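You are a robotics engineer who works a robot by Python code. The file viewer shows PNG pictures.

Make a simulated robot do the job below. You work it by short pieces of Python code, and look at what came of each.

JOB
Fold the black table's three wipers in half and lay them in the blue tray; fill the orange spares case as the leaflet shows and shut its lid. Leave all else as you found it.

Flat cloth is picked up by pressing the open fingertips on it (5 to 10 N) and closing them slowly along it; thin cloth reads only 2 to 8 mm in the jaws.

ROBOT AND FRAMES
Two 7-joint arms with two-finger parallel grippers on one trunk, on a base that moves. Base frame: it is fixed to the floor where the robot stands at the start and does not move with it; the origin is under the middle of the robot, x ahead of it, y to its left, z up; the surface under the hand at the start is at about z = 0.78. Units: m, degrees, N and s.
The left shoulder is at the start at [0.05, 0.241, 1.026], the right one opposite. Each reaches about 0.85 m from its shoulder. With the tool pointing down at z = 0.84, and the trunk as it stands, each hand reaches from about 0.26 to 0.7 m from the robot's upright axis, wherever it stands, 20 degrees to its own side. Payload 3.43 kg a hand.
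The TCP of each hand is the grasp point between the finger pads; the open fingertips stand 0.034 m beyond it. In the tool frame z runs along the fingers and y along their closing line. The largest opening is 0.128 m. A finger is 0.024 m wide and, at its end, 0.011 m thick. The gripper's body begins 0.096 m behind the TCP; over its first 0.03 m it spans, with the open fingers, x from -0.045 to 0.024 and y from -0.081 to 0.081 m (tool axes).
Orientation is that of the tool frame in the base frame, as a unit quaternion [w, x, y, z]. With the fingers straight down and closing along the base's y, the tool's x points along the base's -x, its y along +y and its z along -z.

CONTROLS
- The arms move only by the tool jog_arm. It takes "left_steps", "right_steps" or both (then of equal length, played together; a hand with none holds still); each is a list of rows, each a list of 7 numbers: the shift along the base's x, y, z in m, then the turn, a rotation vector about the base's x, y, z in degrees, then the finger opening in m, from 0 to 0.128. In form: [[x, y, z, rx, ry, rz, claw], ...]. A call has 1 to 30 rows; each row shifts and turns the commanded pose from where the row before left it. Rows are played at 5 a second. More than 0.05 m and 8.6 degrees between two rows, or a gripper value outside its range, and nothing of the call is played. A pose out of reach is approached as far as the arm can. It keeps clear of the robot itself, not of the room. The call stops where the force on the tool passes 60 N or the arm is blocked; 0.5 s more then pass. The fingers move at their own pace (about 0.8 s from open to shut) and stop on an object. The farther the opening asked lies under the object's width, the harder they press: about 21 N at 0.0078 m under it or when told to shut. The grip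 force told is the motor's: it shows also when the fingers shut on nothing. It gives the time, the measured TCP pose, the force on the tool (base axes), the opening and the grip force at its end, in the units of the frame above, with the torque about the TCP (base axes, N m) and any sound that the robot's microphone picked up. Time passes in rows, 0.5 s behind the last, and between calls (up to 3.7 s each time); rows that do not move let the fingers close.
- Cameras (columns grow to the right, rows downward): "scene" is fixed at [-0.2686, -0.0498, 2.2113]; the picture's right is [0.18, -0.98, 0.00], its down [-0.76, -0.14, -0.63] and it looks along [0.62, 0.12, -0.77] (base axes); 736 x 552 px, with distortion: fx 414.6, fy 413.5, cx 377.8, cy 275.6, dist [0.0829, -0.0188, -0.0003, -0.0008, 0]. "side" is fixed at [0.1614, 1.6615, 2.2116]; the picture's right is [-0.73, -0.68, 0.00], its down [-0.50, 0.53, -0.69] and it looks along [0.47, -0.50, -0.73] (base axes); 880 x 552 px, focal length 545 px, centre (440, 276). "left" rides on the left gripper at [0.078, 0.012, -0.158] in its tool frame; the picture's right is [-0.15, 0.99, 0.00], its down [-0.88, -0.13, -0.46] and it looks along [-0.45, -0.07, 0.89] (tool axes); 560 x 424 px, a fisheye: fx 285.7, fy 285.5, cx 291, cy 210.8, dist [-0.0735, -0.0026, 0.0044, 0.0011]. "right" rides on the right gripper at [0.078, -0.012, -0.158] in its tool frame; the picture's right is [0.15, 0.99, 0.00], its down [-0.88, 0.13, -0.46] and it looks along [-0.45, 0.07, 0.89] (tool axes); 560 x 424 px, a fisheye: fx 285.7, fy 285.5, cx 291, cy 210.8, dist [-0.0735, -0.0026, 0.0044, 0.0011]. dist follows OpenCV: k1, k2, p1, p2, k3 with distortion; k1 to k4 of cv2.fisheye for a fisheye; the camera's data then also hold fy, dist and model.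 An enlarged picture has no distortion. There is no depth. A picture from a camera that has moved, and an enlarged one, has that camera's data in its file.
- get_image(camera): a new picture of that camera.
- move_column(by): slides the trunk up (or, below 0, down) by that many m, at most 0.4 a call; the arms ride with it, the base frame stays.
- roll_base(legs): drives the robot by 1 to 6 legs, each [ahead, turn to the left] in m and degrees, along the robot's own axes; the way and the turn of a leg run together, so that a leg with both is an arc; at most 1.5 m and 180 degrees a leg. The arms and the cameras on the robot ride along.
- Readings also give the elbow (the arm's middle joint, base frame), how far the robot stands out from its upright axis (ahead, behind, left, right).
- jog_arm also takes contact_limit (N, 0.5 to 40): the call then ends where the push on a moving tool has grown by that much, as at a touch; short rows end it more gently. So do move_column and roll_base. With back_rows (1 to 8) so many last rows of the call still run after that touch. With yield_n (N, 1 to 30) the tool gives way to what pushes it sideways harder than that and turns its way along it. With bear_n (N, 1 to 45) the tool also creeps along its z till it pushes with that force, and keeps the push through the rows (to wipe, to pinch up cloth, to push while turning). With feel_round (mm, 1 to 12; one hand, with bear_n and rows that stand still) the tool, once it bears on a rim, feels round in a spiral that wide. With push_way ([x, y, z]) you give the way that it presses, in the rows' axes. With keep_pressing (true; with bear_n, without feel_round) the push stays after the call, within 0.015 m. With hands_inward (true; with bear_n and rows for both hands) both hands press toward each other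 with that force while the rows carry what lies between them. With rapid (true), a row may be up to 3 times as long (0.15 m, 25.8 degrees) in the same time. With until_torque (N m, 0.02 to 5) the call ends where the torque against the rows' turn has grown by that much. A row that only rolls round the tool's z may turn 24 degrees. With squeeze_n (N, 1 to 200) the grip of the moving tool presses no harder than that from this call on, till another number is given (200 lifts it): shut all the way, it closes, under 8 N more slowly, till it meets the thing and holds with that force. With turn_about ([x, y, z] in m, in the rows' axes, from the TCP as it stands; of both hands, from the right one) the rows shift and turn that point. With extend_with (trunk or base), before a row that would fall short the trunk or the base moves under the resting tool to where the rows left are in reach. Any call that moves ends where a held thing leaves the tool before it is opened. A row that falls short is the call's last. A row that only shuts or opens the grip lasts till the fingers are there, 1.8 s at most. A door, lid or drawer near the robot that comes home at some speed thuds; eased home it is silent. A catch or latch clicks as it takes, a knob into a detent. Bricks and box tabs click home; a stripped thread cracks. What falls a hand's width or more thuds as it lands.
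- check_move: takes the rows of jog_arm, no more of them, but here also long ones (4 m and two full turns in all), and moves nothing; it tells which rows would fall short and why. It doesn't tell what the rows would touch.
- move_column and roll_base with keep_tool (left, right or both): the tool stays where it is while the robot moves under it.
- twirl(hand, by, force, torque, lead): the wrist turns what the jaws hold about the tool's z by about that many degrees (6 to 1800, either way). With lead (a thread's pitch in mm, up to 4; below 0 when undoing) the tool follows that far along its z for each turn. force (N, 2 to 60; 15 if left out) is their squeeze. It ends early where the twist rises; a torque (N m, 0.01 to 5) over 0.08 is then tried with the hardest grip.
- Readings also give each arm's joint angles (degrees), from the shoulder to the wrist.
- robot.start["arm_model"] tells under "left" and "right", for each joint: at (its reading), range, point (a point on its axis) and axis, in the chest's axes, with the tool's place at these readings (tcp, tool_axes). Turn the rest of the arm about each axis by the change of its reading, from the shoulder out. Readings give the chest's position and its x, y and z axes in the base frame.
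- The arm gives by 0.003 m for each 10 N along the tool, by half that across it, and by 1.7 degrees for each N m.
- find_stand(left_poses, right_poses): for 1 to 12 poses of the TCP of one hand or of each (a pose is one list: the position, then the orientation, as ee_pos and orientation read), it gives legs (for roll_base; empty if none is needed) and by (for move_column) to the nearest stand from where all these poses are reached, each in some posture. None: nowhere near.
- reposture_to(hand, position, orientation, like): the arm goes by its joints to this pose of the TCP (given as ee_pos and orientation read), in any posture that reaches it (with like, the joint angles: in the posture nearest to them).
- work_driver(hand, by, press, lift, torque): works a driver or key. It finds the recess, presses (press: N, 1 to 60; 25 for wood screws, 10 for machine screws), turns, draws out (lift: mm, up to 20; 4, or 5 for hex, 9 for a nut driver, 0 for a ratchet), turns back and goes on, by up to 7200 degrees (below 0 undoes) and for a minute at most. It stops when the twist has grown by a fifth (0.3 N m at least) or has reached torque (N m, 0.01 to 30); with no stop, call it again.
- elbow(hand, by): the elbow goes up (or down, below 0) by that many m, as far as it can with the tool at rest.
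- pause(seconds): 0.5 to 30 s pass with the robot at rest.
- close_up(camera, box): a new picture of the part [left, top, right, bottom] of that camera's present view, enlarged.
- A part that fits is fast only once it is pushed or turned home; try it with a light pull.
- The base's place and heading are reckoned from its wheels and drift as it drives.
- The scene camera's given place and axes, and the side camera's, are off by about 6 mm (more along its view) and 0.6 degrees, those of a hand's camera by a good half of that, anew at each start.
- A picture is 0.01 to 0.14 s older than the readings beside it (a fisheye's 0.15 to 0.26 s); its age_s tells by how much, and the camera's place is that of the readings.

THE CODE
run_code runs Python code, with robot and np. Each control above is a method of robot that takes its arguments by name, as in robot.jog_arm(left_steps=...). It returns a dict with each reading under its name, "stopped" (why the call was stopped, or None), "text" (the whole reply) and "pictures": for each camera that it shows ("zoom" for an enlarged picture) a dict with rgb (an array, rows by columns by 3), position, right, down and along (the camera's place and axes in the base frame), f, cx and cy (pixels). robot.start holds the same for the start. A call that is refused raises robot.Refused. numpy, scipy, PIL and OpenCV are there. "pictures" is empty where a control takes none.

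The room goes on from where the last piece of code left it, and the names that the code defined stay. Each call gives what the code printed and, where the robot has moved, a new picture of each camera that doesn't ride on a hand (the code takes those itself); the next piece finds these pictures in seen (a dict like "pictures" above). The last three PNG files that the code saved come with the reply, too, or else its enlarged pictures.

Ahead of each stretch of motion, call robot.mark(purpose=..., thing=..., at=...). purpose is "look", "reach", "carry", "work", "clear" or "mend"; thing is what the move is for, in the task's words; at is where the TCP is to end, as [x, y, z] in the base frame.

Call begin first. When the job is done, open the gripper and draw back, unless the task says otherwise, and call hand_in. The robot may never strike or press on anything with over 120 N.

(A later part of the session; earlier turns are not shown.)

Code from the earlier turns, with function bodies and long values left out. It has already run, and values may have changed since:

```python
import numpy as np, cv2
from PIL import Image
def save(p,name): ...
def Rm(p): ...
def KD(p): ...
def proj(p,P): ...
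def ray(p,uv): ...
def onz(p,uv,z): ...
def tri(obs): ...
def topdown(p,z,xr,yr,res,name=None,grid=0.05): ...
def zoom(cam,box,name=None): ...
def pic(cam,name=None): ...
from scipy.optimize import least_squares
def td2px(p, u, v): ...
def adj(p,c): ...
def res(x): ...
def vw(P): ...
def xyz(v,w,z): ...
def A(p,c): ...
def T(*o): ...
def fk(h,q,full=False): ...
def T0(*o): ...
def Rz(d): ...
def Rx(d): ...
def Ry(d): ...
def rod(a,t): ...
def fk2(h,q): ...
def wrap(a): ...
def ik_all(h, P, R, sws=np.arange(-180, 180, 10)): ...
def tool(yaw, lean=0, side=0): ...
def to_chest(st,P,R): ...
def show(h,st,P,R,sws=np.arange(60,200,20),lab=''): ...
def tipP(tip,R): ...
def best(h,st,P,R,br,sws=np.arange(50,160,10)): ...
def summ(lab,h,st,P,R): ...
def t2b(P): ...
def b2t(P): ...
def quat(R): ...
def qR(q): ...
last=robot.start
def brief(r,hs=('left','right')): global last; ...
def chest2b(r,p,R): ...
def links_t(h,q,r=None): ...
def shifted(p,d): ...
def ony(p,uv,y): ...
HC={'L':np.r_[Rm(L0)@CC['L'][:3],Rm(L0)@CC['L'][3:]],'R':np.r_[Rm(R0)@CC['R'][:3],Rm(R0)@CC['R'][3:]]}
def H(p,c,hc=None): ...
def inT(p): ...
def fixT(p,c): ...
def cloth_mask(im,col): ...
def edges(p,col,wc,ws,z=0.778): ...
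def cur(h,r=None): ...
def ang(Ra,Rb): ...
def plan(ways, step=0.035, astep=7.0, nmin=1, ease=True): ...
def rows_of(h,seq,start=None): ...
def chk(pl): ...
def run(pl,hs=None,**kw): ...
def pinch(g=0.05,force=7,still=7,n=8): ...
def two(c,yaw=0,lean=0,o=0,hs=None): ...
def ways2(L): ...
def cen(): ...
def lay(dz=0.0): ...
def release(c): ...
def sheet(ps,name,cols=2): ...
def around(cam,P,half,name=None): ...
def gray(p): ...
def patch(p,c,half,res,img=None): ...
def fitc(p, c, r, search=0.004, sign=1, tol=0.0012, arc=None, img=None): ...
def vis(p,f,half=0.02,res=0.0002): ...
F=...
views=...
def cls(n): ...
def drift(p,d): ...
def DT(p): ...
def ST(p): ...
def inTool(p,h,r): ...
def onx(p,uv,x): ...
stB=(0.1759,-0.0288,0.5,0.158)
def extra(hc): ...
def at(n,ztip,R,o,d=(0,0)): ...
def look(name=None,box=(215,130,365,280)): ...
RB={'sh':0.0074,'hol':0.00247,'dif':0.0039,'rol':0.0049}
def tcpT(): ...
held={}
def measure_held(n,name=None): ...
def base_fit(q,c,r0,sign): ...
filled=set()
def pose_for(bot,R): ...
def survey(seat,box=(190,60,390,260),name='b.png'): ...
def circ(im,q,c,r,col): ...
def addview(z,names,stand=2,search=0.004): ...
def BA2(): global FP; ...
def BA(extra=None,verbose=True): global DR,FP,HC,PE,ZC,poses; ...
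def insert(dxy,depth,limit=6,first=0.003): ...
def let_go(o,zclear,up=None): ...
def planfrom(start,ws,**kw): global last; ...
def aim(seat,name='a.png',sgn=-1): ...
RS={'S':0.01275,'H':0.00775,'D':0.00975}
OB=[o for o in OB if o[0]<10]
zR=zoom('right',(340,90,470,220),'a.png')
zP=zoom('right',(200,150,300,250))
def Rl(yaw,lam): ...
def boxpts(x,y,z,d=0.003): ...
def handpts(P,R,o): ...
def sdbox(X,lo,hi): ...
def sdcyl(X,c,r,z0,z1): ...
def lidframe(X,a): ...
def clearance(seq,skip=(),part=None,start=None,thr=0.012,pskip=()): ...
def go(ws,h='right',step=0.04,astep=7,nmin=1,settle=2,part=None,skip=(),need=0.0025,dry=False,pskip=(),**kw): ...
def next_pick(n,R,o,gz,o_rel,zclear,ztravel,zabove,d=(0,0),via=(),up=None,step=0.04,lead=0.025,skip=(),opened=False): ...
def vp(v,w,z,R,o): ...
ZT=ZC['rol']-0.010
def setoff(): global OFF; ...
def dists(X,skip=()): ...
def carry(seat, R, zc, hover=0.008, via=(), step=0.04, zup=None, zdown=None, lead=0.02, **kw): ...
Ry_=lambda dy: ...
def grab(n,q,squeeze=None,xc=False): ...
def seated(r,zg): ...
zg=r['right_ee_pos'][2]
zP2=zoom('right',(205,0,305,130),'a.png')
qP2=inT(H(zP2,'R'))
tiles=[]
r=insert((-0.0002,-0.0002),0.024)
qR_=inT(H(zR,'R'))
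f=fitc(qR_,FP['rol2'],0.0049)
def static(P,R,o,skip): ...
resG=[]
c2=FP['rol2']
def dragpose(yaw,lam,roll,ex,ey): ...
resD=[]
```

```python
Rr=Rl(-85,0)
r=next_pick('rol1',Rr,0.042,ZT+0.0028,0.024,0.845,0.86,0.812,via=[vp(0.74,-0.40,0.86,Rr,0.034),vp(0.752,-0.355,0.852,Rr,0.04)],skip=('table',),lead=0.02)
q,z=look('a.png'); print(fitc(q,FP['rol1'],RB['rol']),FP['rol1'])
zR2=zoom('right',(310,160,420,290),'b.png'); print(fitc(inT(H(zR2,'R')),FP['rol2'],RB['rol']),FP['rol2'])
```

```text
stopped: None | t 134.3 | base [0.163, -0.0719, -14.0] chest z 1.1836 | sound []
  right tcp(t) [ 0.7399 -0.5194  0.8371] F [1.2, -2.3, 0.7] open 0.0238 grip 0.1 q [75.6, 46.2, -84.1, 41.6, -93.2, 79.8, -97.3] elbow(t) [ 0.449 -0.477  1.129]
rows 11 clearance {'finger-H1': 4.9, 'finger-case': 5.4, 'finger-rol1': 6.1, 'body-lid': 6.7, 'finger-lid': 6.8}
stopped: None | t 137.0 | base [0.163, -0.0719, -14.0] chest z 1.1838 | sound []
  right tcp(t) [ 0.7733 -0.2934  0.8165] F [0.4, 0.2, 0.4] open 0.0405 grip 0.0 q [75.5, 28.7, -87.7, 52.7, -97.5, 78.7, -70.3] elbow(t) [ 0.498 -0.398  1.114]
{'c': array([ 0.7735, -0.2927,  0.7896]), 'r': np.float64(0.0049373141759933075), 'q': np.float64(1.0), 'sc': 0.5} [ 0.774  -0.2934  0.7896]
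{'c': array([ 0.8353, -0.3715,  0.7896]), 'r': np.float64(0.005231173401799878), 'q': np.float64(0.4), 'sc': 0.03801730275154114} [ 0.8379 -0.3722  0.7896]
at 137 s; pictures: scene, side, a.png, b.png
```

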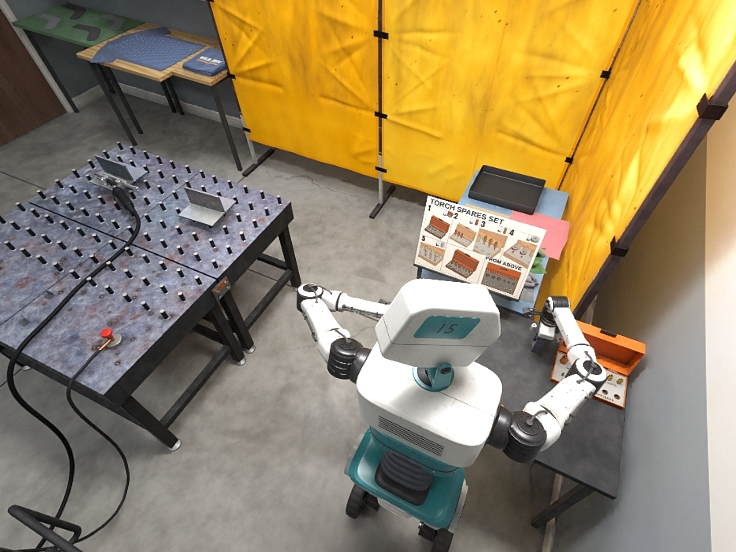

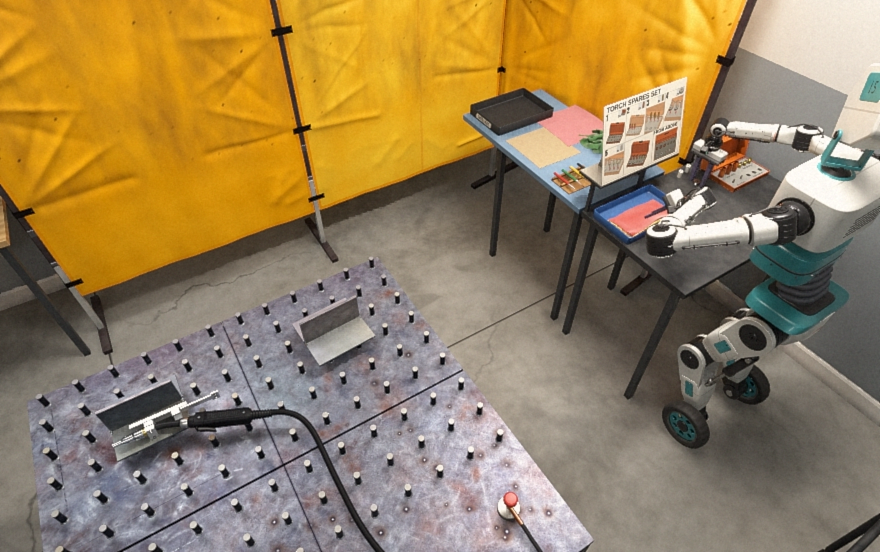

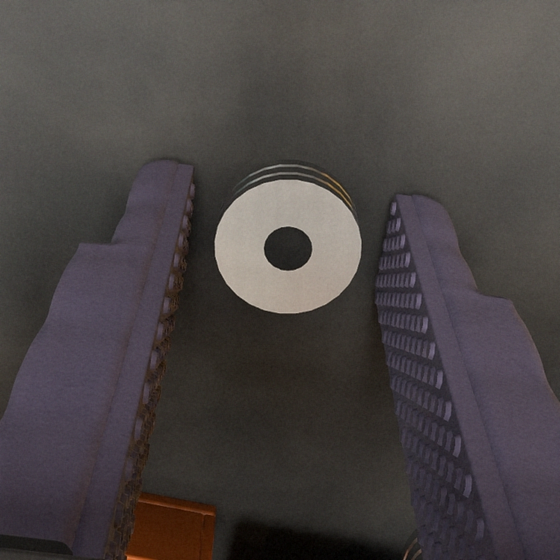

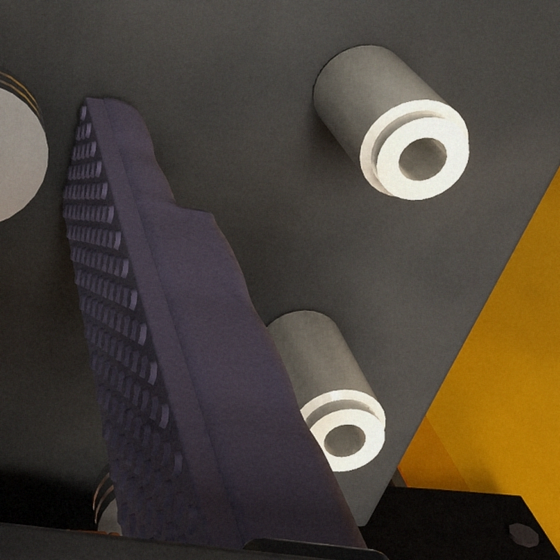

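```python
def aimpeg(seat,name='a.png'):
    q,z=look(None,(190,60,390,260)); offs=[]; wts=[]
    for n in ('D1','D2','D3','P1','P2'):
        if n in filled or n==seat: continue
        if n[0]=='D': f=fitc(q,FP[n],RS['D'],search=0.003); ok=f and f['q']>0.7 and abs(f['r']-RS['D'])<0.0003; c=FP[n]
        else: c=FP[n]+[0,0,0.018]; f=fitc(q,c,0.0025,search=0.002,sign=-1,tol=0.0006); ok=f and f['q']>0.7 and abs(f['r']-0.0025)<0.0003 and f['sc']>0.12
        if ok: offs.append(f['c']-c); wts.append(1/np.linalg.norm(FP[n]-FP[seat])**2); print('  ',n,(offs[-1][:2]*1000).round(2),round(f['r']*2000,2),end=';')
    s=FP[seat]+(np.average(offs,0,wts) if offs else 0); P,R=tcpT(); t=P+R@held['top']; b=P+R@held['bot']
    q2,z2=look(None,(250,145,335,230)); f=fitc(q2,t,RB['rol'],search=0.002); fo=fitc(q2,t,0.0149,search=0.002,sign=-1)
    print('\n peg',s,'bore',f,'outer',fo,'model',t,'axis',R@(held['top']-held['bot'])/held['h'])
    im=z2['rgb'].copy(); circ(im,q2,s+[0,0,0.018],0.0025,(0,255,0)); circ(im,q2,t,0.0049,(0,255,255)); sheet([z,im],name)
    c=(f['c'] if f else t)+(b-t); print(' correction',((s-c)[:2]*1000).round(2)); return (s-c)[:2],b
r=grab('rol1',q); q,z=measure_held('rol1','b.png'); zg=r['right_ee_pos'][2]
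Rg=held['R']; R90=Rz(-5)@Rg
r=carry('P2',R90,0.83,hover=0.022,via=[(0.70,-0.345,0.83,R90),(0.683,-0.40,0.83,R90)],zup=0.80,zdown=0.8235,lead=0.018,skip=('table',))
dxy,b=aimpeg('P2')
```

```text
off (tool y) mm -0.03 part - map [-0.47  0.62  0.  ] q 1.0
stopped: None | t 138.2 | base [0.163, -0.0719, -14.0] chest z 1.1838 | sound []
  right tcp(t) [ 0.7733 -0.2935  0.8165] F [-0.1, -0.6, 0.1] open 0.0285 grip 21.1 q [75.5, 28.7, -87.7, 52.7, -97.5, 78.7, -70.2] elbow(t) [ 0.498 -0.398  1.114]
held top [ 0.7734 -0.2926  0.7896] q 1.0 in tool [ 0.9671  0.1998 26.8961] [ 0.9976  0.2257 36.896 ]
rows 9 clearance {'part-pegP2': 11.0}
stopped: None | t 140.5 | base [0.163, -0.0719, -14.0] chest z 1.1838 | sound []
  right tcp(t) [ 0.6821 -0.4542  0.8568] F [1.1, -0.4, -0.6] open 0.0285 grip 21.3 q [75.6, 59.7, -85.3, 77.1, -95.5, 81.1, -72.3] elbow(t) [ 0.395 -0.525  1.142]
   D1 [-0.59  0.36] 19.39;   P1 [-0.29  0.11] 4.92;
 peg [ 0.6812 -0.4532  0.7976] bore {'c': array([ 0.6822, -0.4534,  0.8299]), 'r': np.float64(0.004928892425068578), 'q': np.float64(0.8888888888888888), 'sc': 0.4368797242641449} outer {'c': array([ 0.6822, -0.4534,  0.8299]), 'r': np.float64(0.014904206450669926), 'q': np.float64(0.6111111111111112), 'sc': 0.2707928419113159} model [ 0.6823 -0.4533  0.8299] axis [-0.0001  0.0001  1.    ]
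 correction [-1.03  0.2 ]
at 141 s; pictures: scene, side, b.png, a.png
```

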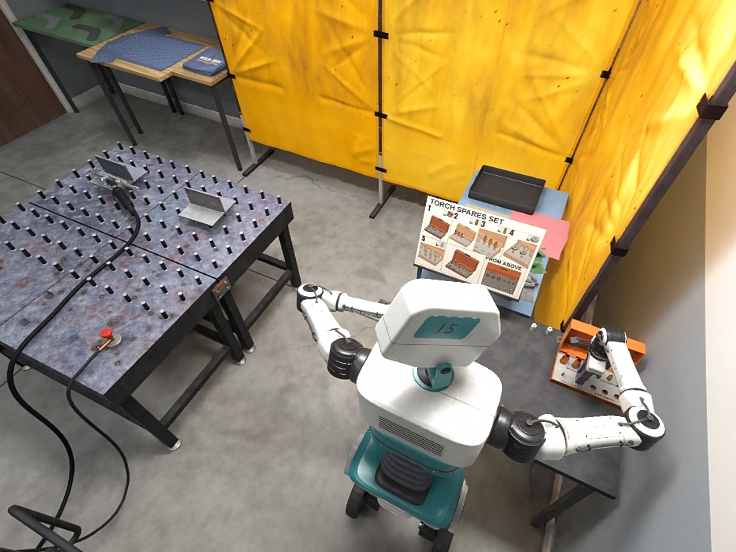

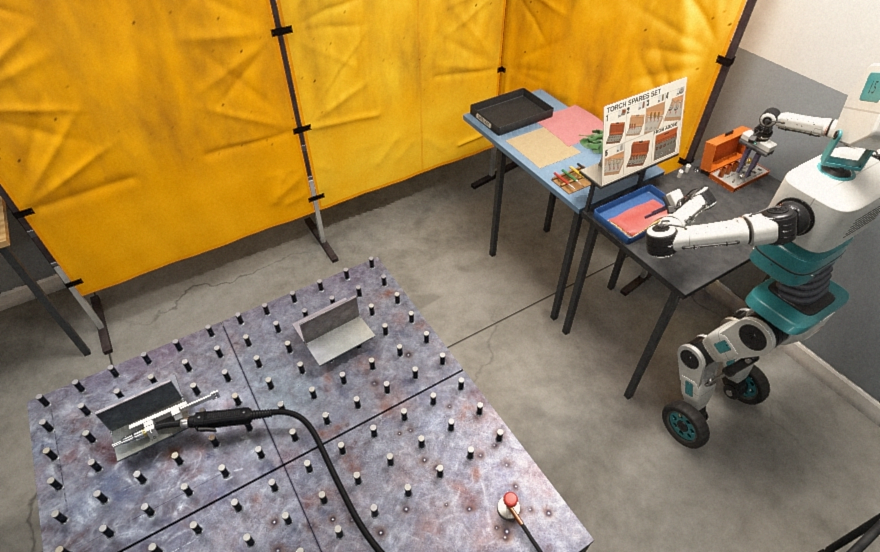

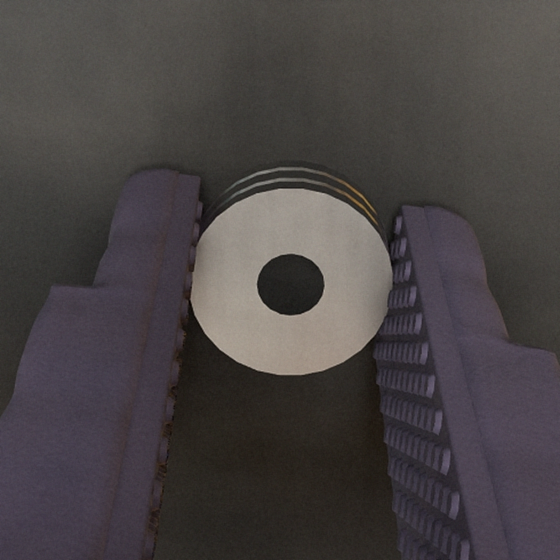

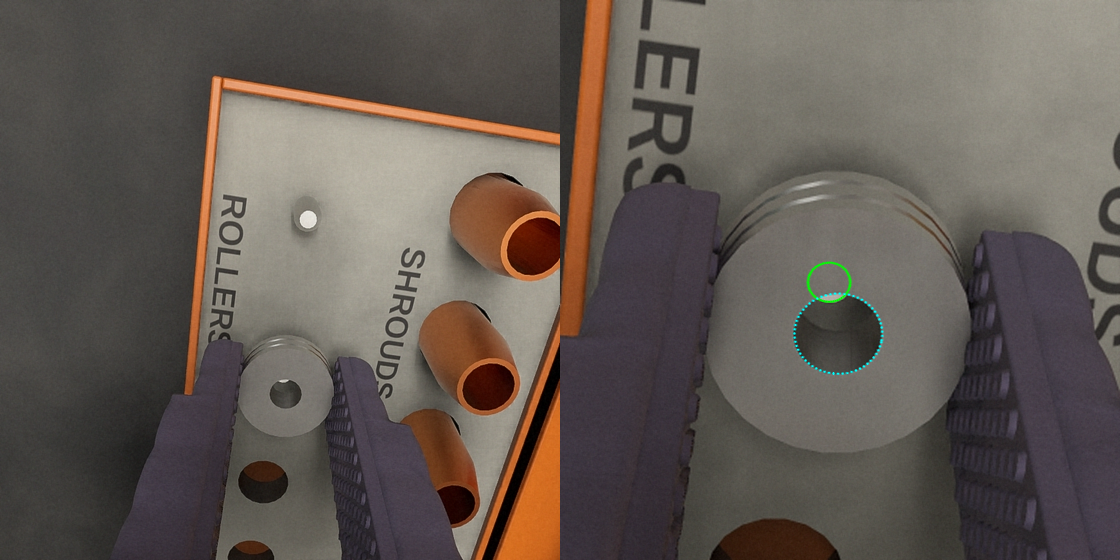

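```python
r=insert((-0.0008,0.0002),0.0232); seated(r,zg)
q,z=look('a.png',(235,135,345,245))
```

```text
stopped: stopped in row 8 (right hand): the force on the tool changed by as much as was asked; the commanded pose now lies on the row's line, as far along as the tool got | t 142.8 | base [0.1631, -0.0719, -14.0] chest z 1.1845 | sound []
  right tcp(t) [ 0.6812 -0.4539  0.8365] F [-0.2, -0.7, 1.0] open 0.0285 grip 21.2 q [74.6, 59.1, -87.6, 76.0, -95.2, 77.8, -72.5] elbow(t) [ 0.398 -0.523  1.138]
went down 20.3 of 23.2 lateral [-0.9   0.28]
TCP above its grasp height, mm 20.0
at 143 s; pictures: scene, side, a.png
```

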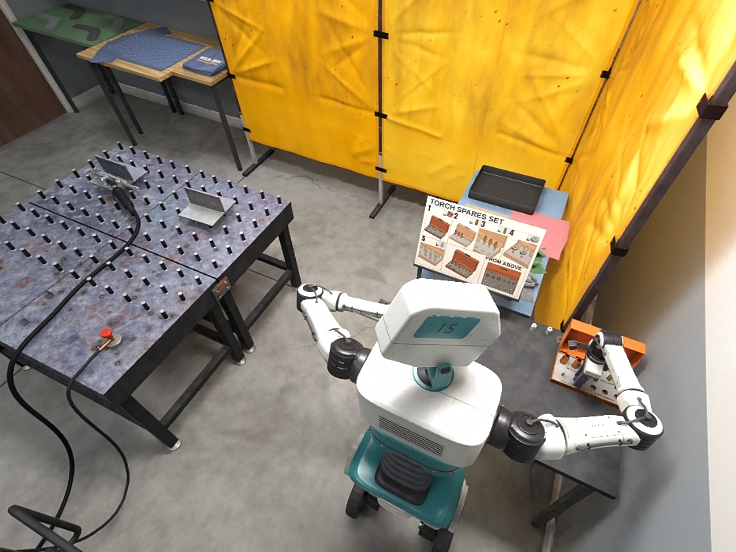

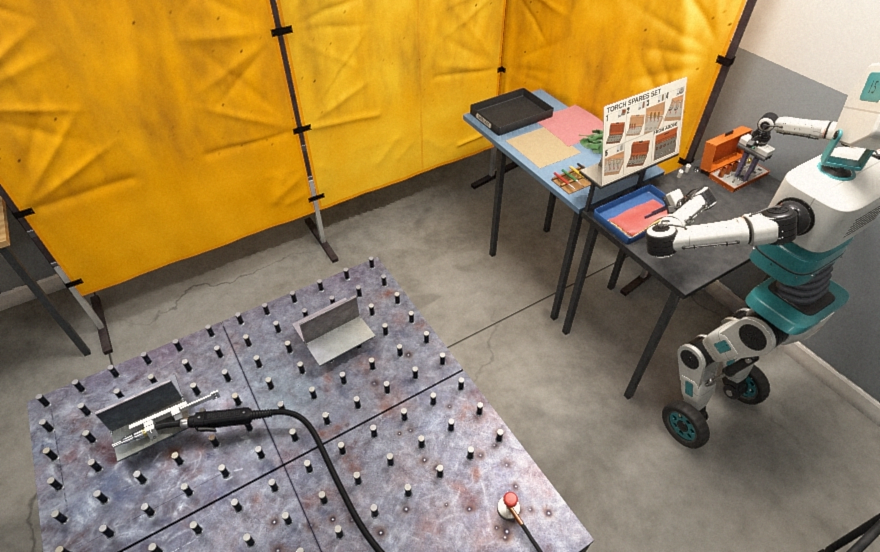

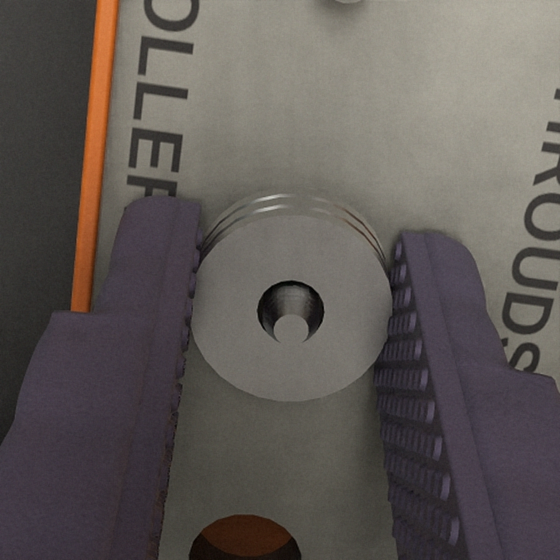

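```python
filled.add('P2')
P,R,_=cur('right')
robot.mark(purpose='clear',thing='roller',at=list(map(float,t2b(P+[0.001,0,0.03]))))
r=run({'right':[(P+[0.0008,0,0],R,0.0355)]})
Pd,Rd,con=dragpose(-51,44,0,0.002,0.0148); print(con,static(Pd,Rd,0,('rol2','rol1')))
xh=Rz(-51)@[-1,0,0]
P,R,o=cur('right')
ws=[(P+[0,0,0.026],R,0.0355),vp(0.68,-0.41,0.838,Rl(-85,6),0.03),vp(0.705,-0.345,0.84,Rl(-72,20),0.018),vp(0.765,-0.312,0.836,Rl(-57,37),0.004),(Pd+xh*0.03+[0,0,0.024],Rd,0.0),(Pd+[0,0,0.007],Rd,0.0)]
robot.mark(purpose='reach',thing='roller',at=list(map(float,t2b(Pd))))
go(ws,dry=True); summ('','right',stB,Pd,Rd)
```

```text
stopped: None | t 143.6 | base [0.163, -0.0719, -14.0] chest z 1.1845 | sound []
  right tcp(t) [ 0.6812 -0.4539  0.8364] F [-0.1, -0.9, 0.8] open 0.0355 grip 0.0 q [74.6, 59.1, -87.6, 76.0, -95.2, 77.8, -72.5] elbow(t) [ 0.397 -0.523  1.138]
[ 0.0053  0.0068 -0.    ] (np.float64(0.006785309942361939), 'f-lid')
rows 13 clearance {'finger-case': -0.1, 'finger-P2': 2.4, 'finger-lid': 5.9, 'finger-rol2': 7.0, 'finger-dif3': 7.9}
Traceback (most recent call last):
  File "code75", line 11, in <module>
    go(ws,dry=True); summ('','right',stB,Pd,Rd)
    ~~^^^^^^^^^^^^^
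  File "code62", line 8, in go
    assert all(v>=need*1000 for v in cl.values()),'too close'
           ~~~^^^^^^^^^^^^^^^^^^^^^^^^^^^^^^^^^^^
AssertionError: too close
at 144 s; pictures: scene, side
```

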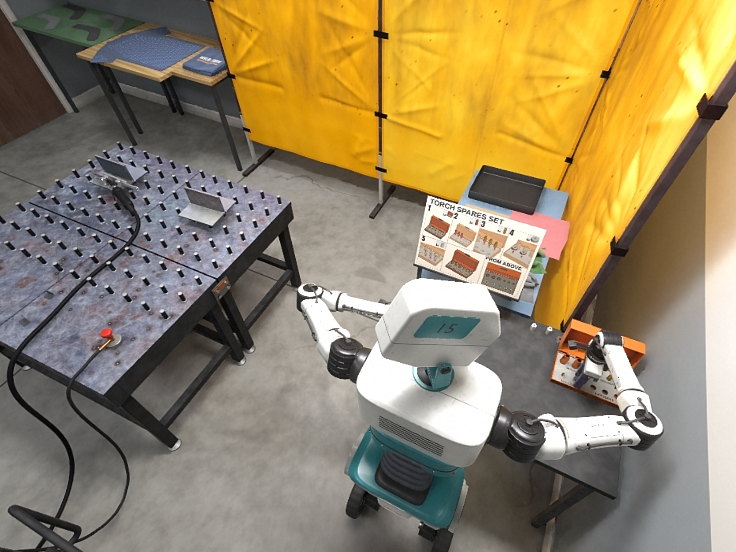

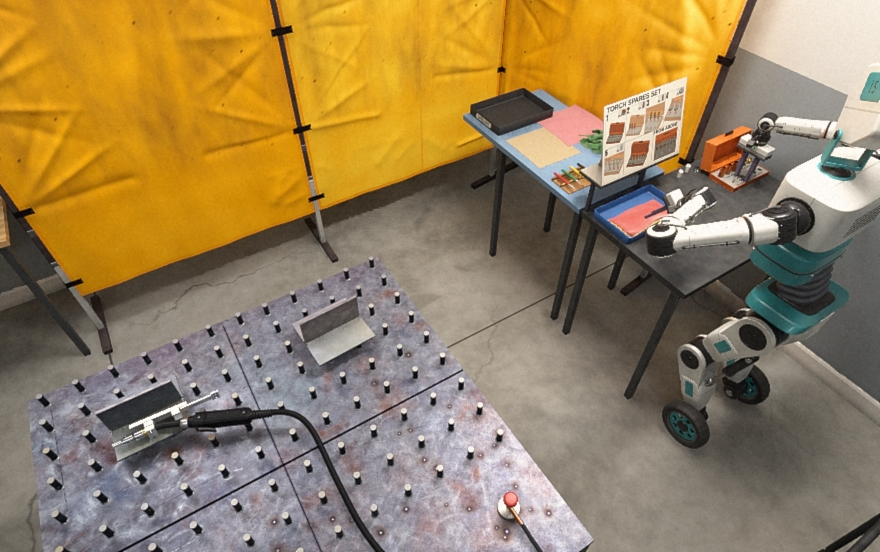

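```python
pl=plan({'right':ws},step=0.04); print(clearance(pl['right']))
summ('','right',stB,Pd,Rd)
r=go(ws,need=-0.0005)
q,z=look('a.png',(220,110,360,250)); pic('right','b.png'); zoom('side',[665,140,745,200],'c.png')
print(fitc(q,FP['rol2'],0.0149,sign=-1),fitc(q,FP['dif3'],RB['dif']),FP['dif3'])
```

```text
{'finger-lid': 5.9, 'finger-rol2': 7.0, 'finger-dif3': 7.9}
 right sw 50 110 best 70 [  81.   23. -114.   62. -132.   70.  -70.] m 32 elbow w min -0.383
rows 13 clearance {'finger-case': -0.1, 'finger-P2': 2.4, 'finger-lid': 5.9, 'finger-rol2': 7.0, 'finger-dif3': 7.9}
stopped: None | t 146.6 | base [0.163, -0.0719, -14.0] chest z 1.1845 | sound []
  right tcp(t) [ 0.8385 -0.3482  0.828 ] F [0.6, 0.5, 1.5] open 0.0 grip 16.6 q [77.8, 24.4, -105.8, 61.2, -136.5, 73.1, -73.5] elbow(t) [ 0.509 -0.377  1.118]
{'c': array([ 0.8352, -0.3671,  0.7896]), 'r': np.float64(0.01449348877807072), 'q': np.float64(0.5333333333333333), 'sc': 0.18024615943431854} {'c': array([ 0.8573, -0.3257,  0.8106]), 'r': np.float64(0.0038952962570912597), 'q': np.float64(1.0), 'sc': 0.4336937367916107} [ 0.8553 -0.3248  0.8106]
at 147 s; pictures: scene, side, a.png, b.png, c.png
```

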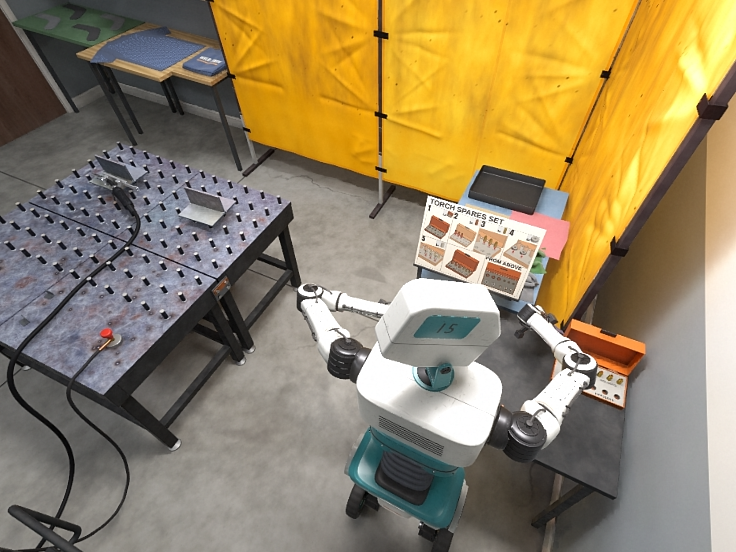

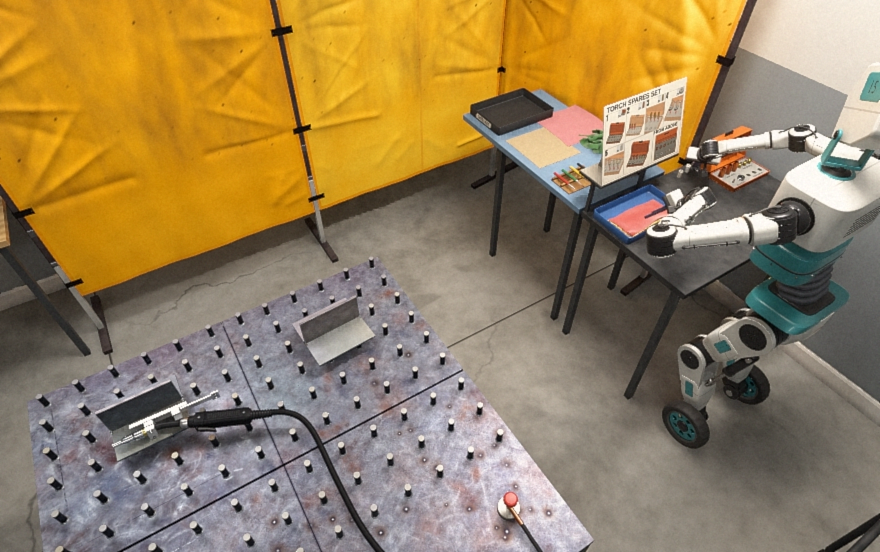

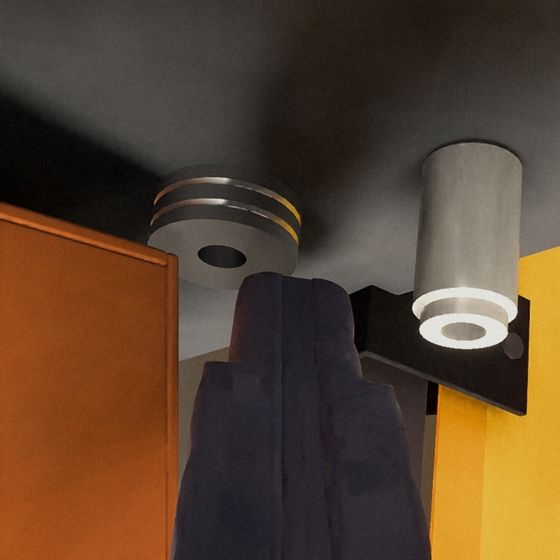

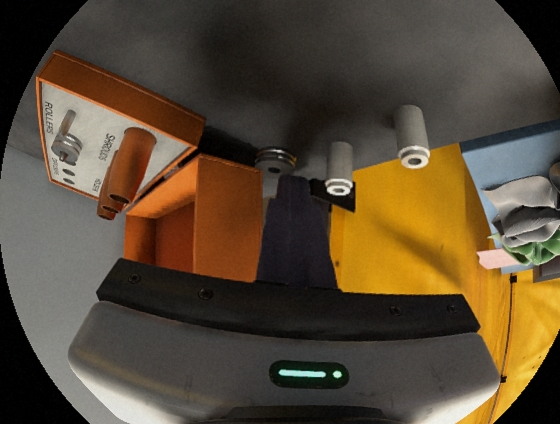

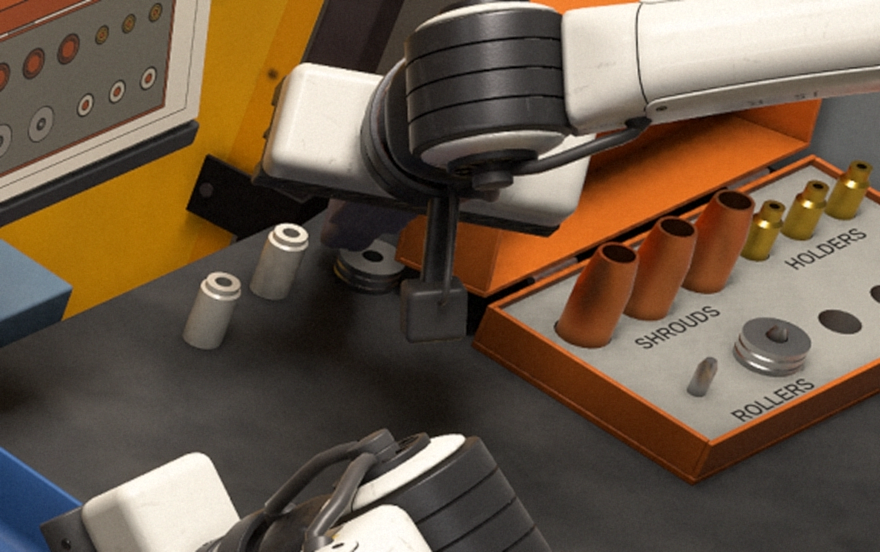

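```python
P,R=tcpT(); yh=Rz(-51)@[0,1,0]
f=fitc(q,onz(q,[(222,256)],0.7896)[0],0.0049,search=0.002); print(f)
C=P+R@[0.01,0,0.034]; print('tip edge',C)
for nm,X in (('roller',f['c']),('lid corner',onz(q,[(176,256)],0.7948)[0]),('dif3',np.array([0.8573,-0.3257,0.8106]))): print(nm,X,'x',round((X-C)@xh*1000,1),'y',round((X-C)@yh*1000,1))
qt=inTool(H(z,'R'),'right',last); print(onx(qt,[(250,273),(238,295),(228,362),(205,362),(281,274),(340,288),(313,279)],0.009)*1000)
print(tri([(q,(222,256)),(qR_,proj(qR_,FP['rol2'])[0])]))
```

```text
{'c': array([ 0.8403, -0.3735,  0.7896]), 'r': np.float64(0.004953033666623814), 'q': np.float64(1.0), 'sc': 0.5}
tip edge [ 0.8487 -0.3609  0.7966]
roller [ 0.8403 -0.3735  0.7896] x -4.5 y -14.5
lid corner [ 0.8288 -0.3728  0.7948] x 3.3 y -23.0
dif3 [ 0.8573 -0.3257  0.8106] x 22.0 y 28.8
[[  9.      -8.3517  42.081 ]
 [  9.     -10.3079  29.1599]
 [  9.     -10.8226  -1.3952]
 [  9.     -14.5661  -2.5655]
 [  9.      -2.0263  44.0026]
 [  9.      10.0173  40.6178]
 [  9.       4.576   43.6726]]
(array([ 0.8381, -0.3717,  0.7906]), [0.0007, 0.0007])
at 147 s; pictures: none, as the robot has not moved
```

```python
P,R=tcpT(); P1_=P-yh*0.003+[0,0,-0.004]
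seq=[(P1_,R,0.0)]*5+[(P1_+xh*s_,R,0.0) for s_ in (0.003,0.008,0.014,0.02,0.026,0.03)]+[(P1_+xh*0.03,R,0.0)]
print(clearance([(p_-[0,0,0.003],r_,o_) for p_,r_,o_ in seq],skip=('rol2',)))
robot.mark(purpose='work',thing='roller',at=list(map(float,t2b(P1_+xh*0.09-[0,0,0.003]))))
r=run({'right':seq},bear_n=6,push_way=[0,0,-1]); print(r['text'][:300])
q,z=look('a.png',(220,110,360,250)); zoom('side',[665,140,745,200],'c.png')
```

```text
{'finger-lid': 4.7, 'finger-dif3': 9.8, 'finger-table': 9.9}
stopped: None | t 149.3 | base [0.163, -0.0719, -14.0] chest z 1.1845 | sound []
  right tcp(t) [ 0.817  -0.328   0.8193] F [0.7, 0.6, 1.1] open 0.0 grip 16.4 q [77.2, 24.7, -106.5, 67.0, -137.9, 76.5, -68.7] elbow(t) [ 0.507 -0.379  1.115]
clock: 149.3
left_ee_pos: [0.6424, 0.0034, 0.8954]
left_orientation: [0.247, 0.75, 0.582, 0.192]
left_force: [-0.4, 0.9, -0.6]
left_torque: [-0.15, -0.38, -0.03]
left_opening: 0.0295
left_finger_force: 0.1
left_joint angles: [64.6, 53.8, -85.3, 132.8, 32.3, -81.9, -8.5]
left_elbow: [0.503, 0.339, 1.
at 149 s; pictures: scene, side, a.png, c.png
```

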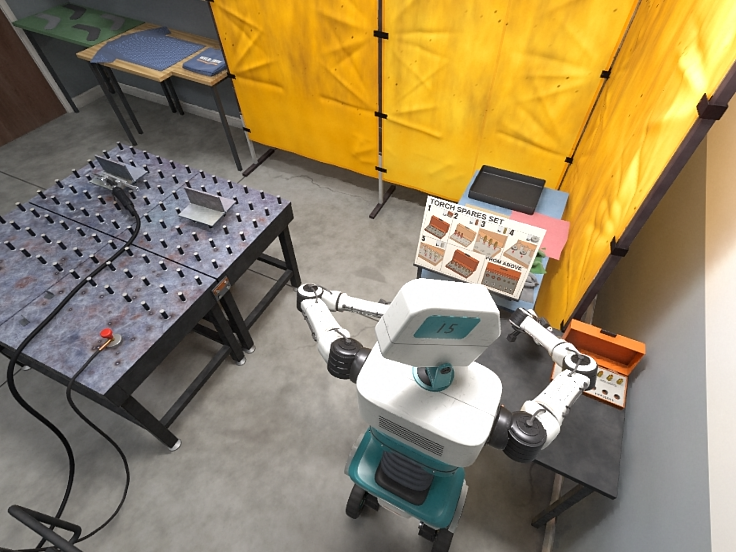

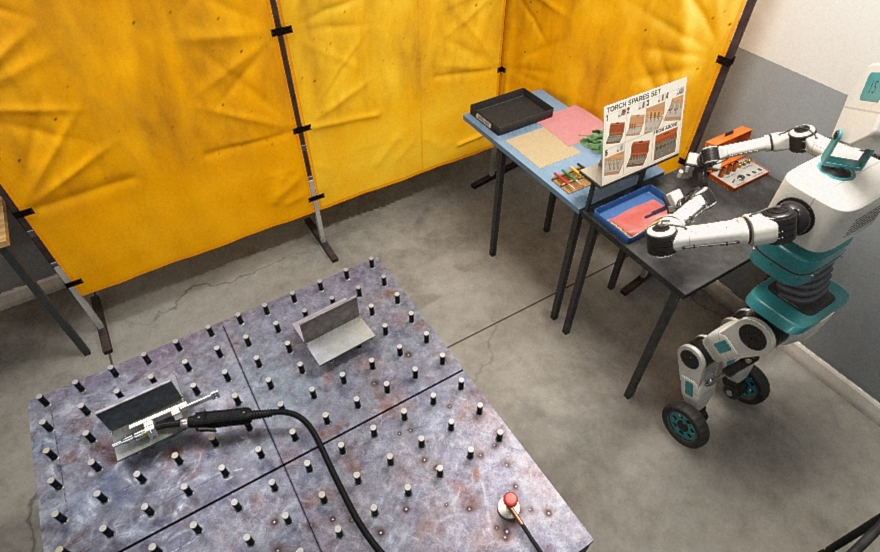

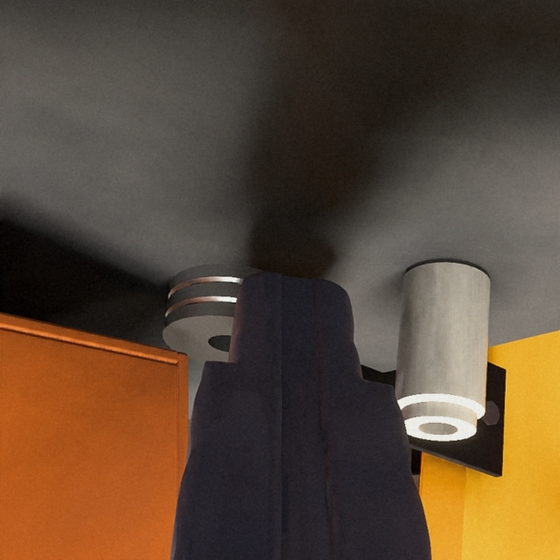

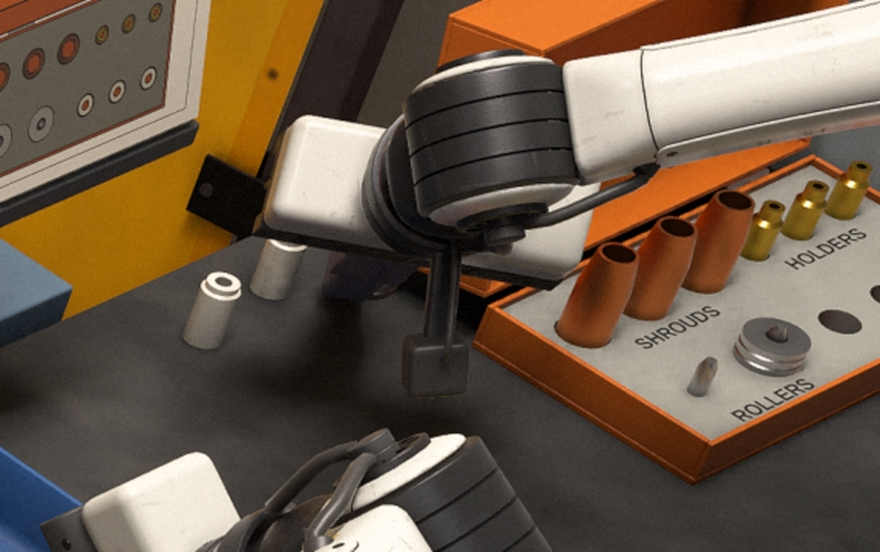

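```python
print(r['text'][300:])
print(fitc(q,FP['rol2']+[0.002,-0.001,0],0.0149,sign=-1,arc=(150,260),search=0.004)); 
im=z['rgb'].copy(); 
for zz in (0.7796,0.7896): circ(im,q,[0.8403,-0.3735,zz],0.0149,(0,255,0))
circ(im,q,[0.8403,-0.3735,0.7896],0.0049,(0,255,255)); Image.fromarray(im).save('a.png')
```

```text
101]
right_ee_pos: [0.7089, -0.5221, 0.8193]
right_orientation: [0.314, 0.501, 0.781, -0.202]
right_force: [0.7, 0.6, 1.1]
right_torque: [-0.03, 0.66, -0.28]
right_opening: 0.0
right_finger_force: 16.4
right_joint angles: [77.2, 24.7, -106.5, 67.0, -137.9, 76.5, -68.7]
right_elbow: [0.396, -0.494, 1.115]
right joints allow a turn about the tool's z of: [250.0, -110.0]
trunk travel left (down, up): [-0.356, 0.045]
robot x, y, heading: [0.163, -0.0719, -14.0]
stands out: [0.67, 0.28, 0.54, 0.42]
chest position: [0.1616, -0.0699, 1.1845]
chest axes: [[0.9695, -0.245, -0.0001], [0.245, 0.9695, 0.0], [0.0001, 0.0, 1.0]]
{'c': array([ 0.837 , -0.3694,  0.7896]), 'r': np.float64(0.014735392890309822), 'q': np.float64(0.95), 'sc': 0.4493968188762665}
at 149 s; pictures: a.png
```

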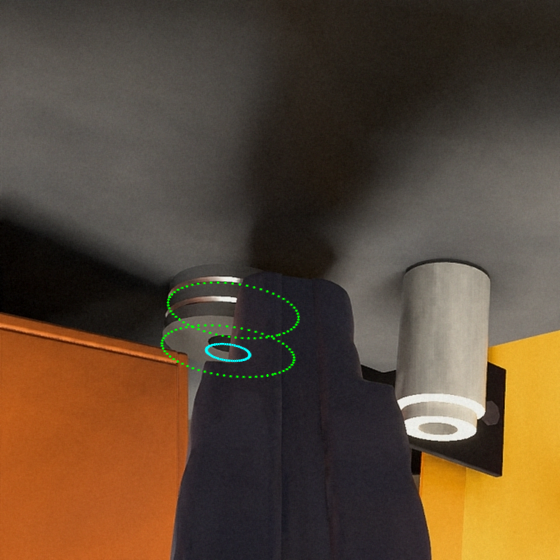

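```python
r=robot.pause(seconds=0.5); brief(r,['right'])
q,z=look(None,(240,150,340,230))
f=fitc(q,np.array([0.837,-0.3694,0.7896]),0.0149,sign=-1,arc=(150,260),search=0.004); print(f)
f2=fitc(q,np.array([0.837,-0.3694,0.7796]),0.0149,sign=1,arc=(100,200),search=0.004); print(f2)
print(fitc(q,FP['dif3'],RB['dif']))
im=z['rgb'].copy()
for zz in (0.7796,0.7896): circ(im,q,np.r_[f['c'][:2],zz],0.0149,(0,255,0))
circ(im,q,f['c'],0.0049,(0,255,255)); Image.fromarray(im).save('a.png')
zoom('scene',[530,300,580,350],'b.png'); zoom('left',[330,150,560,330],'c.png')
```

```text
stopped: None | t 149.8 | base [0.163, -0.0719, -14.0] chest z 1.1845 | sound []
  right tcp(t) [ 0.8171 -0.3279  0.8195] F [0.7, 0.6, 1.3] open 0.0 grip 16.3 q [77.2, 24.7, -106.5, 67.0, -137.9, 76.5, -68.7] elbow(t) [ 0.507 -0.379  1.115]
{'c': array([ 0.8388, -0.3711,  0.7896]), 'r': np.float64(0.015012249113894396), 'q': np.float64(0.9666666666666667), 'sc': 0.45825883746147156}
{'c': array([ 0.8414, -0.3742,  0.7796]), 'r': np.float64(0.01493337364707207), 'q': np.float64(0.7), 'sc': 0.198695108294487}
{'c': array([ 0.8584, -0.327 ,  0.8106]), 'r': np.float64(0.003901462097398669), 'q': np.float64(1.0), 'sc': 0.3626995384693146}
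at 150 s; pictures: scene, side, a.png, b.png, c.png
```

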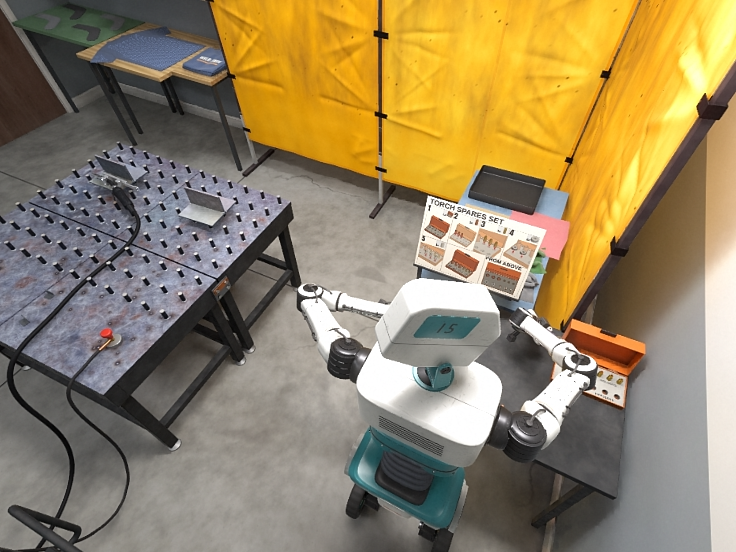

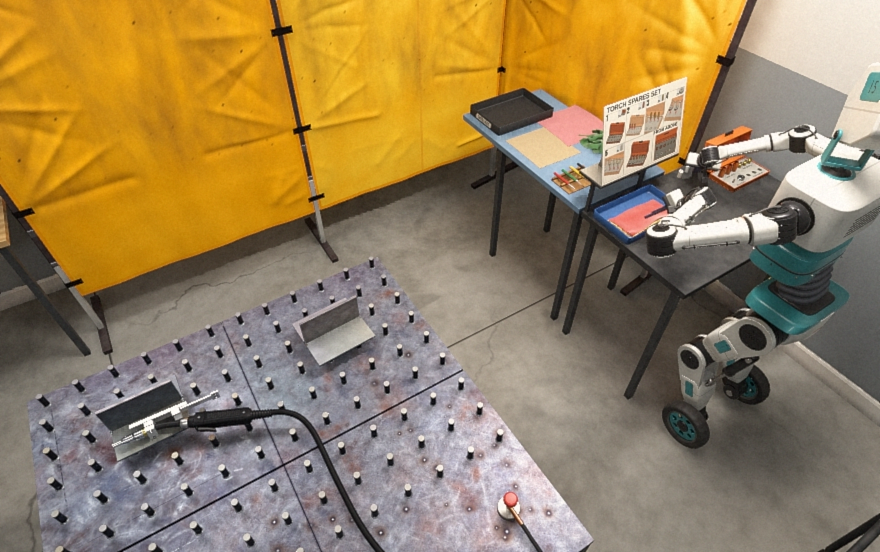

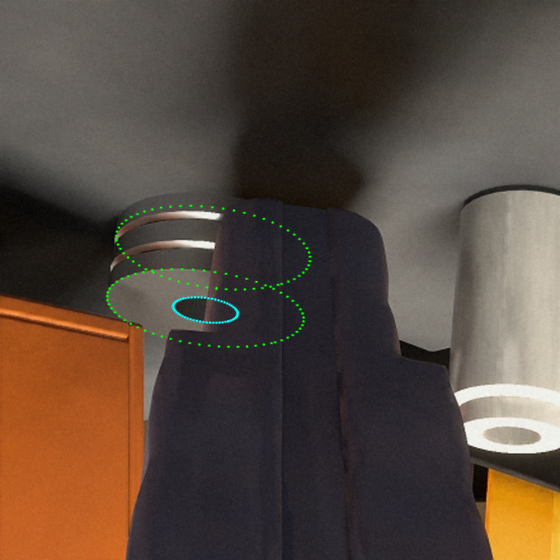

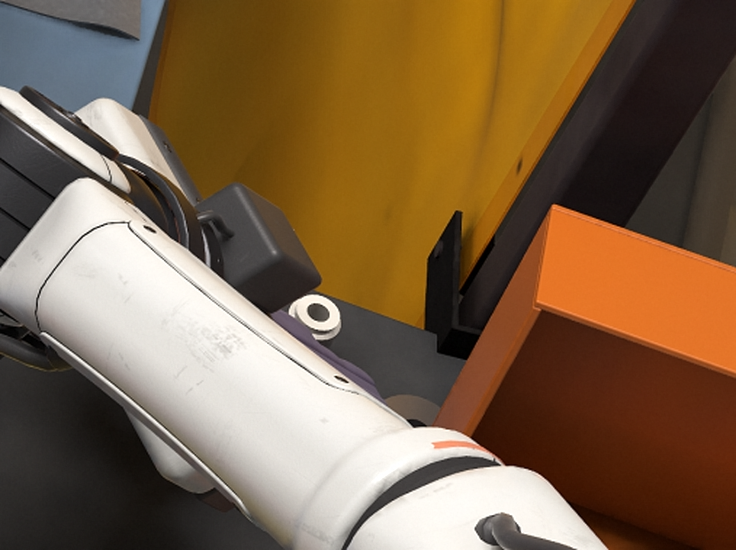

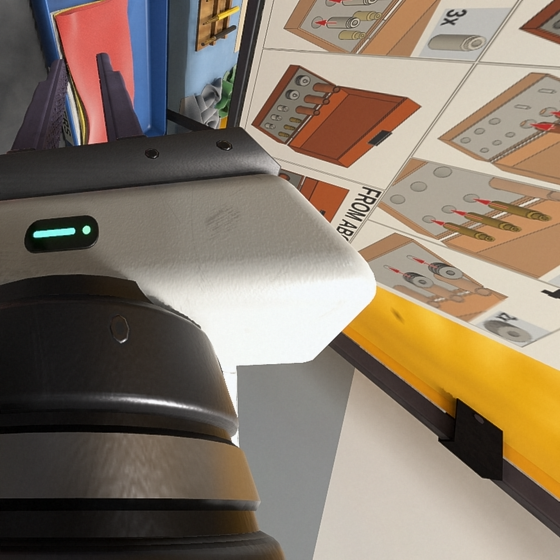

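```python
zW=zoom('right',(20,60,460,260)); addview(zoom('right',(300,100,450,250)),['dif2','dif3'],search=0.005)
import inspect
_BA_src_extra=extra
def BA(extra=None):
    global HC,FP,DR,PE,ZC,poses
    fn=list(F); cl=sorted({cls(n) for n in fn})
    key=lambda v:(v[0],v[1],tuple(np.round(v[2]['position'],4)))
    used=sorted({o[0] for o in OB}); poses=sorted({key(views[i]) for i in used}); pidx={i:poses.index(key(views[i])) for i in used}
    sg=np.array([[0.0004]*3+[0.001]*3 if k[1]==2 else [0.0007]*3+[0.0015]*3 for k in poses])
    def unpack(x):
        hc={'L':x[0:6],'R':x[6:12]}; dr=np.r_[x[12:18].reshape(2,3),np.zeros((1,3))]; i=18
        zc=dict(zip(cl,x[i:i+len(cl)])); i+=len(cl); xy=x[i:i+2*len(fn)].reshape(-1,2); i+=2*len(fn); pe=x[i:].reshape(-1,6)
        return hc,dr,zc,{n:np.r_[xy[k],zc[cls(n)]] for k,n in enumerate(fn)},pe
    byv={}
    for o in OB: byv.setdefault(o[0],[]).append(o)
    def res(x):
        hc,dr,zc,fp,pe=unpack(x); r=[]
        for vi,os_ in byv.items():
            c,s,p=views[vi]; q=adj(drift(inT(H(p,c,hc[c])),dr[s]),pe[pidx[vi]])
            r.append(((proj(q,[fp[o[1]] for o in os_])-np.array([o[2] for o in os_]))/max(0.25,p['f']/3000)).ravel())
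        for c in 'LR': r+= [hc[c][:3]/0.003,hc[c][3:]/0.006]
        r+=[(dr[:2]/[0.005,0.005,0.01]).ravel(),(pe/sg).ravel(),[(zc['rol']-0.012-0.7795)/0.001]]
        if extra: r.append(extra(hc))
        return np.concatenate(r)
    x0=np.r_[HC['L'],HC['R'],DR[:2].ravel(),[ZC[c] for c in cl],np.array([F[n][0][:2] for n in fn]).ravel(),np.zeros(6*len(poses))]
    so=least_squares(res,x0,loss='soft_l1',x_scale=0.001)
    HC,DR,ZC,FP,PE=unpack(so.x)
    print('rms',np.sqrt(np.mean(so.fun**2)),'HC',HC,'\nZ',{k:round(float(v),4) for k,v in ZC.items()}); print('PE',np.round(PE[[i for i,k in enumerate(poses) if k[1]==2]]*1000,1))
    globals()['CAM']=lambda vi: adj(drift(inT(H(views[vi][2],views[vi][0])),DR[views[vi][1]]),PE[pidx[vi]])
addview(zR2,['dif2','dif3']); addview(zR,['dif3','hol1'])
BA2(); ZT=ZC['rol']-0.012; HT={'sh':0.06,'hol':0.042,'dif':0.033,'rol':0.012}
OFF=np.r_[FP['S1'][:2]-[0.7395,-0.3993],ZC['seat']-0.7974]; print('OFF',OFF,ZT,FP['dif3'])
q,z=look(None,(240,150,340,230))
f=fitc(q,FP['rol2'],0.0149,sign=-1,arc=(150,260),search=0.004); print('rol2 now',f,'was',FP['rol2'])
print(fitc(q,np.r_[FP['rol2'][:2],ZT],0.0149,sign=1,arc=(100,200),search=0.004))
qt=inTool(H(z,'R'),'right',last); print(onx(qt,[(232,200),(215,235),(203,331),(170,331),(160,360),(130,540),(283,201),(330,209),(380,235),(400,355),(445,367)],0.012)*1000)
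```

```text
+ dif2 + dif3 
+ dif2 + dif3 
+ dif3 + hol1 
rms 0.2941283413622921 HC {'L': array([ 0.0026, -0.0029, -0.0056, -0.0036, -0.0011,  0.0033]), 'R': array([-0.0015, -0.0028, -0.0059, -0.0031,  0.0013, -0.0013])} 
Z {'dif': 0.8129, 'hol': 0.8219, 'rol': 0.792, 'seat': 0.7999, 'sh': 0.8399}
PE [[ 0.1 -0.1  0.  -0.3 -0.2  0.1]
 [ 0.2 -0.   0.1 -0.  -0.3 -0. ]
 [-0.2 -0.  -0.  -0.2  0.  -0.1]
 [-0.3  0.4  0.1  0.9 -0.1 -0.2]
 [ 0.  -0.2 -0.1 -0.   0.   0. ]]
OFF [-0.0002  0.0032  0.0025] 0.7799557562573408 [ 0.8549 -0.3241  0.8129]
rol2 now {'c': array([ 0.8365, -0.3682,  0.792 ]), 'r': np.float64(0.014954797940359081), 'q': np.float64(0.9666666666666667), 'sc': 0.4567083716392517} was [ 0.8376 -0.3718  0.792 ]
{'c': array([ 0.8421, -0.3749,  0.78  ]), 'r': np.float64(0.015167271388408532), 'q': np.float64(0.7), 'sc': 0.2915336489677429}
[[ 12.      -9.0571  32.3525]
 [ 12.     -10.781   19.0148]
 [ 12.     -10.921   -9.5151]
 [ 12.     -14.4474 -10.6352]
 [ 12.     -14.9991 -17.9419]
 [ 12.     -15.0193 -52.397 ]
 [ 12.      -2.2257  34.718 ]
 [ 12.       4.1518  34.1829]
 [ 12.      10.5749  27.0626]
 [ 12.      10.8392  -8.866 ]
 [ 12.      15.7289 -10.3877]]
at 150 s; pictures: 319_zoom.png, 320_zoom.png, 321_zoom.png
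```

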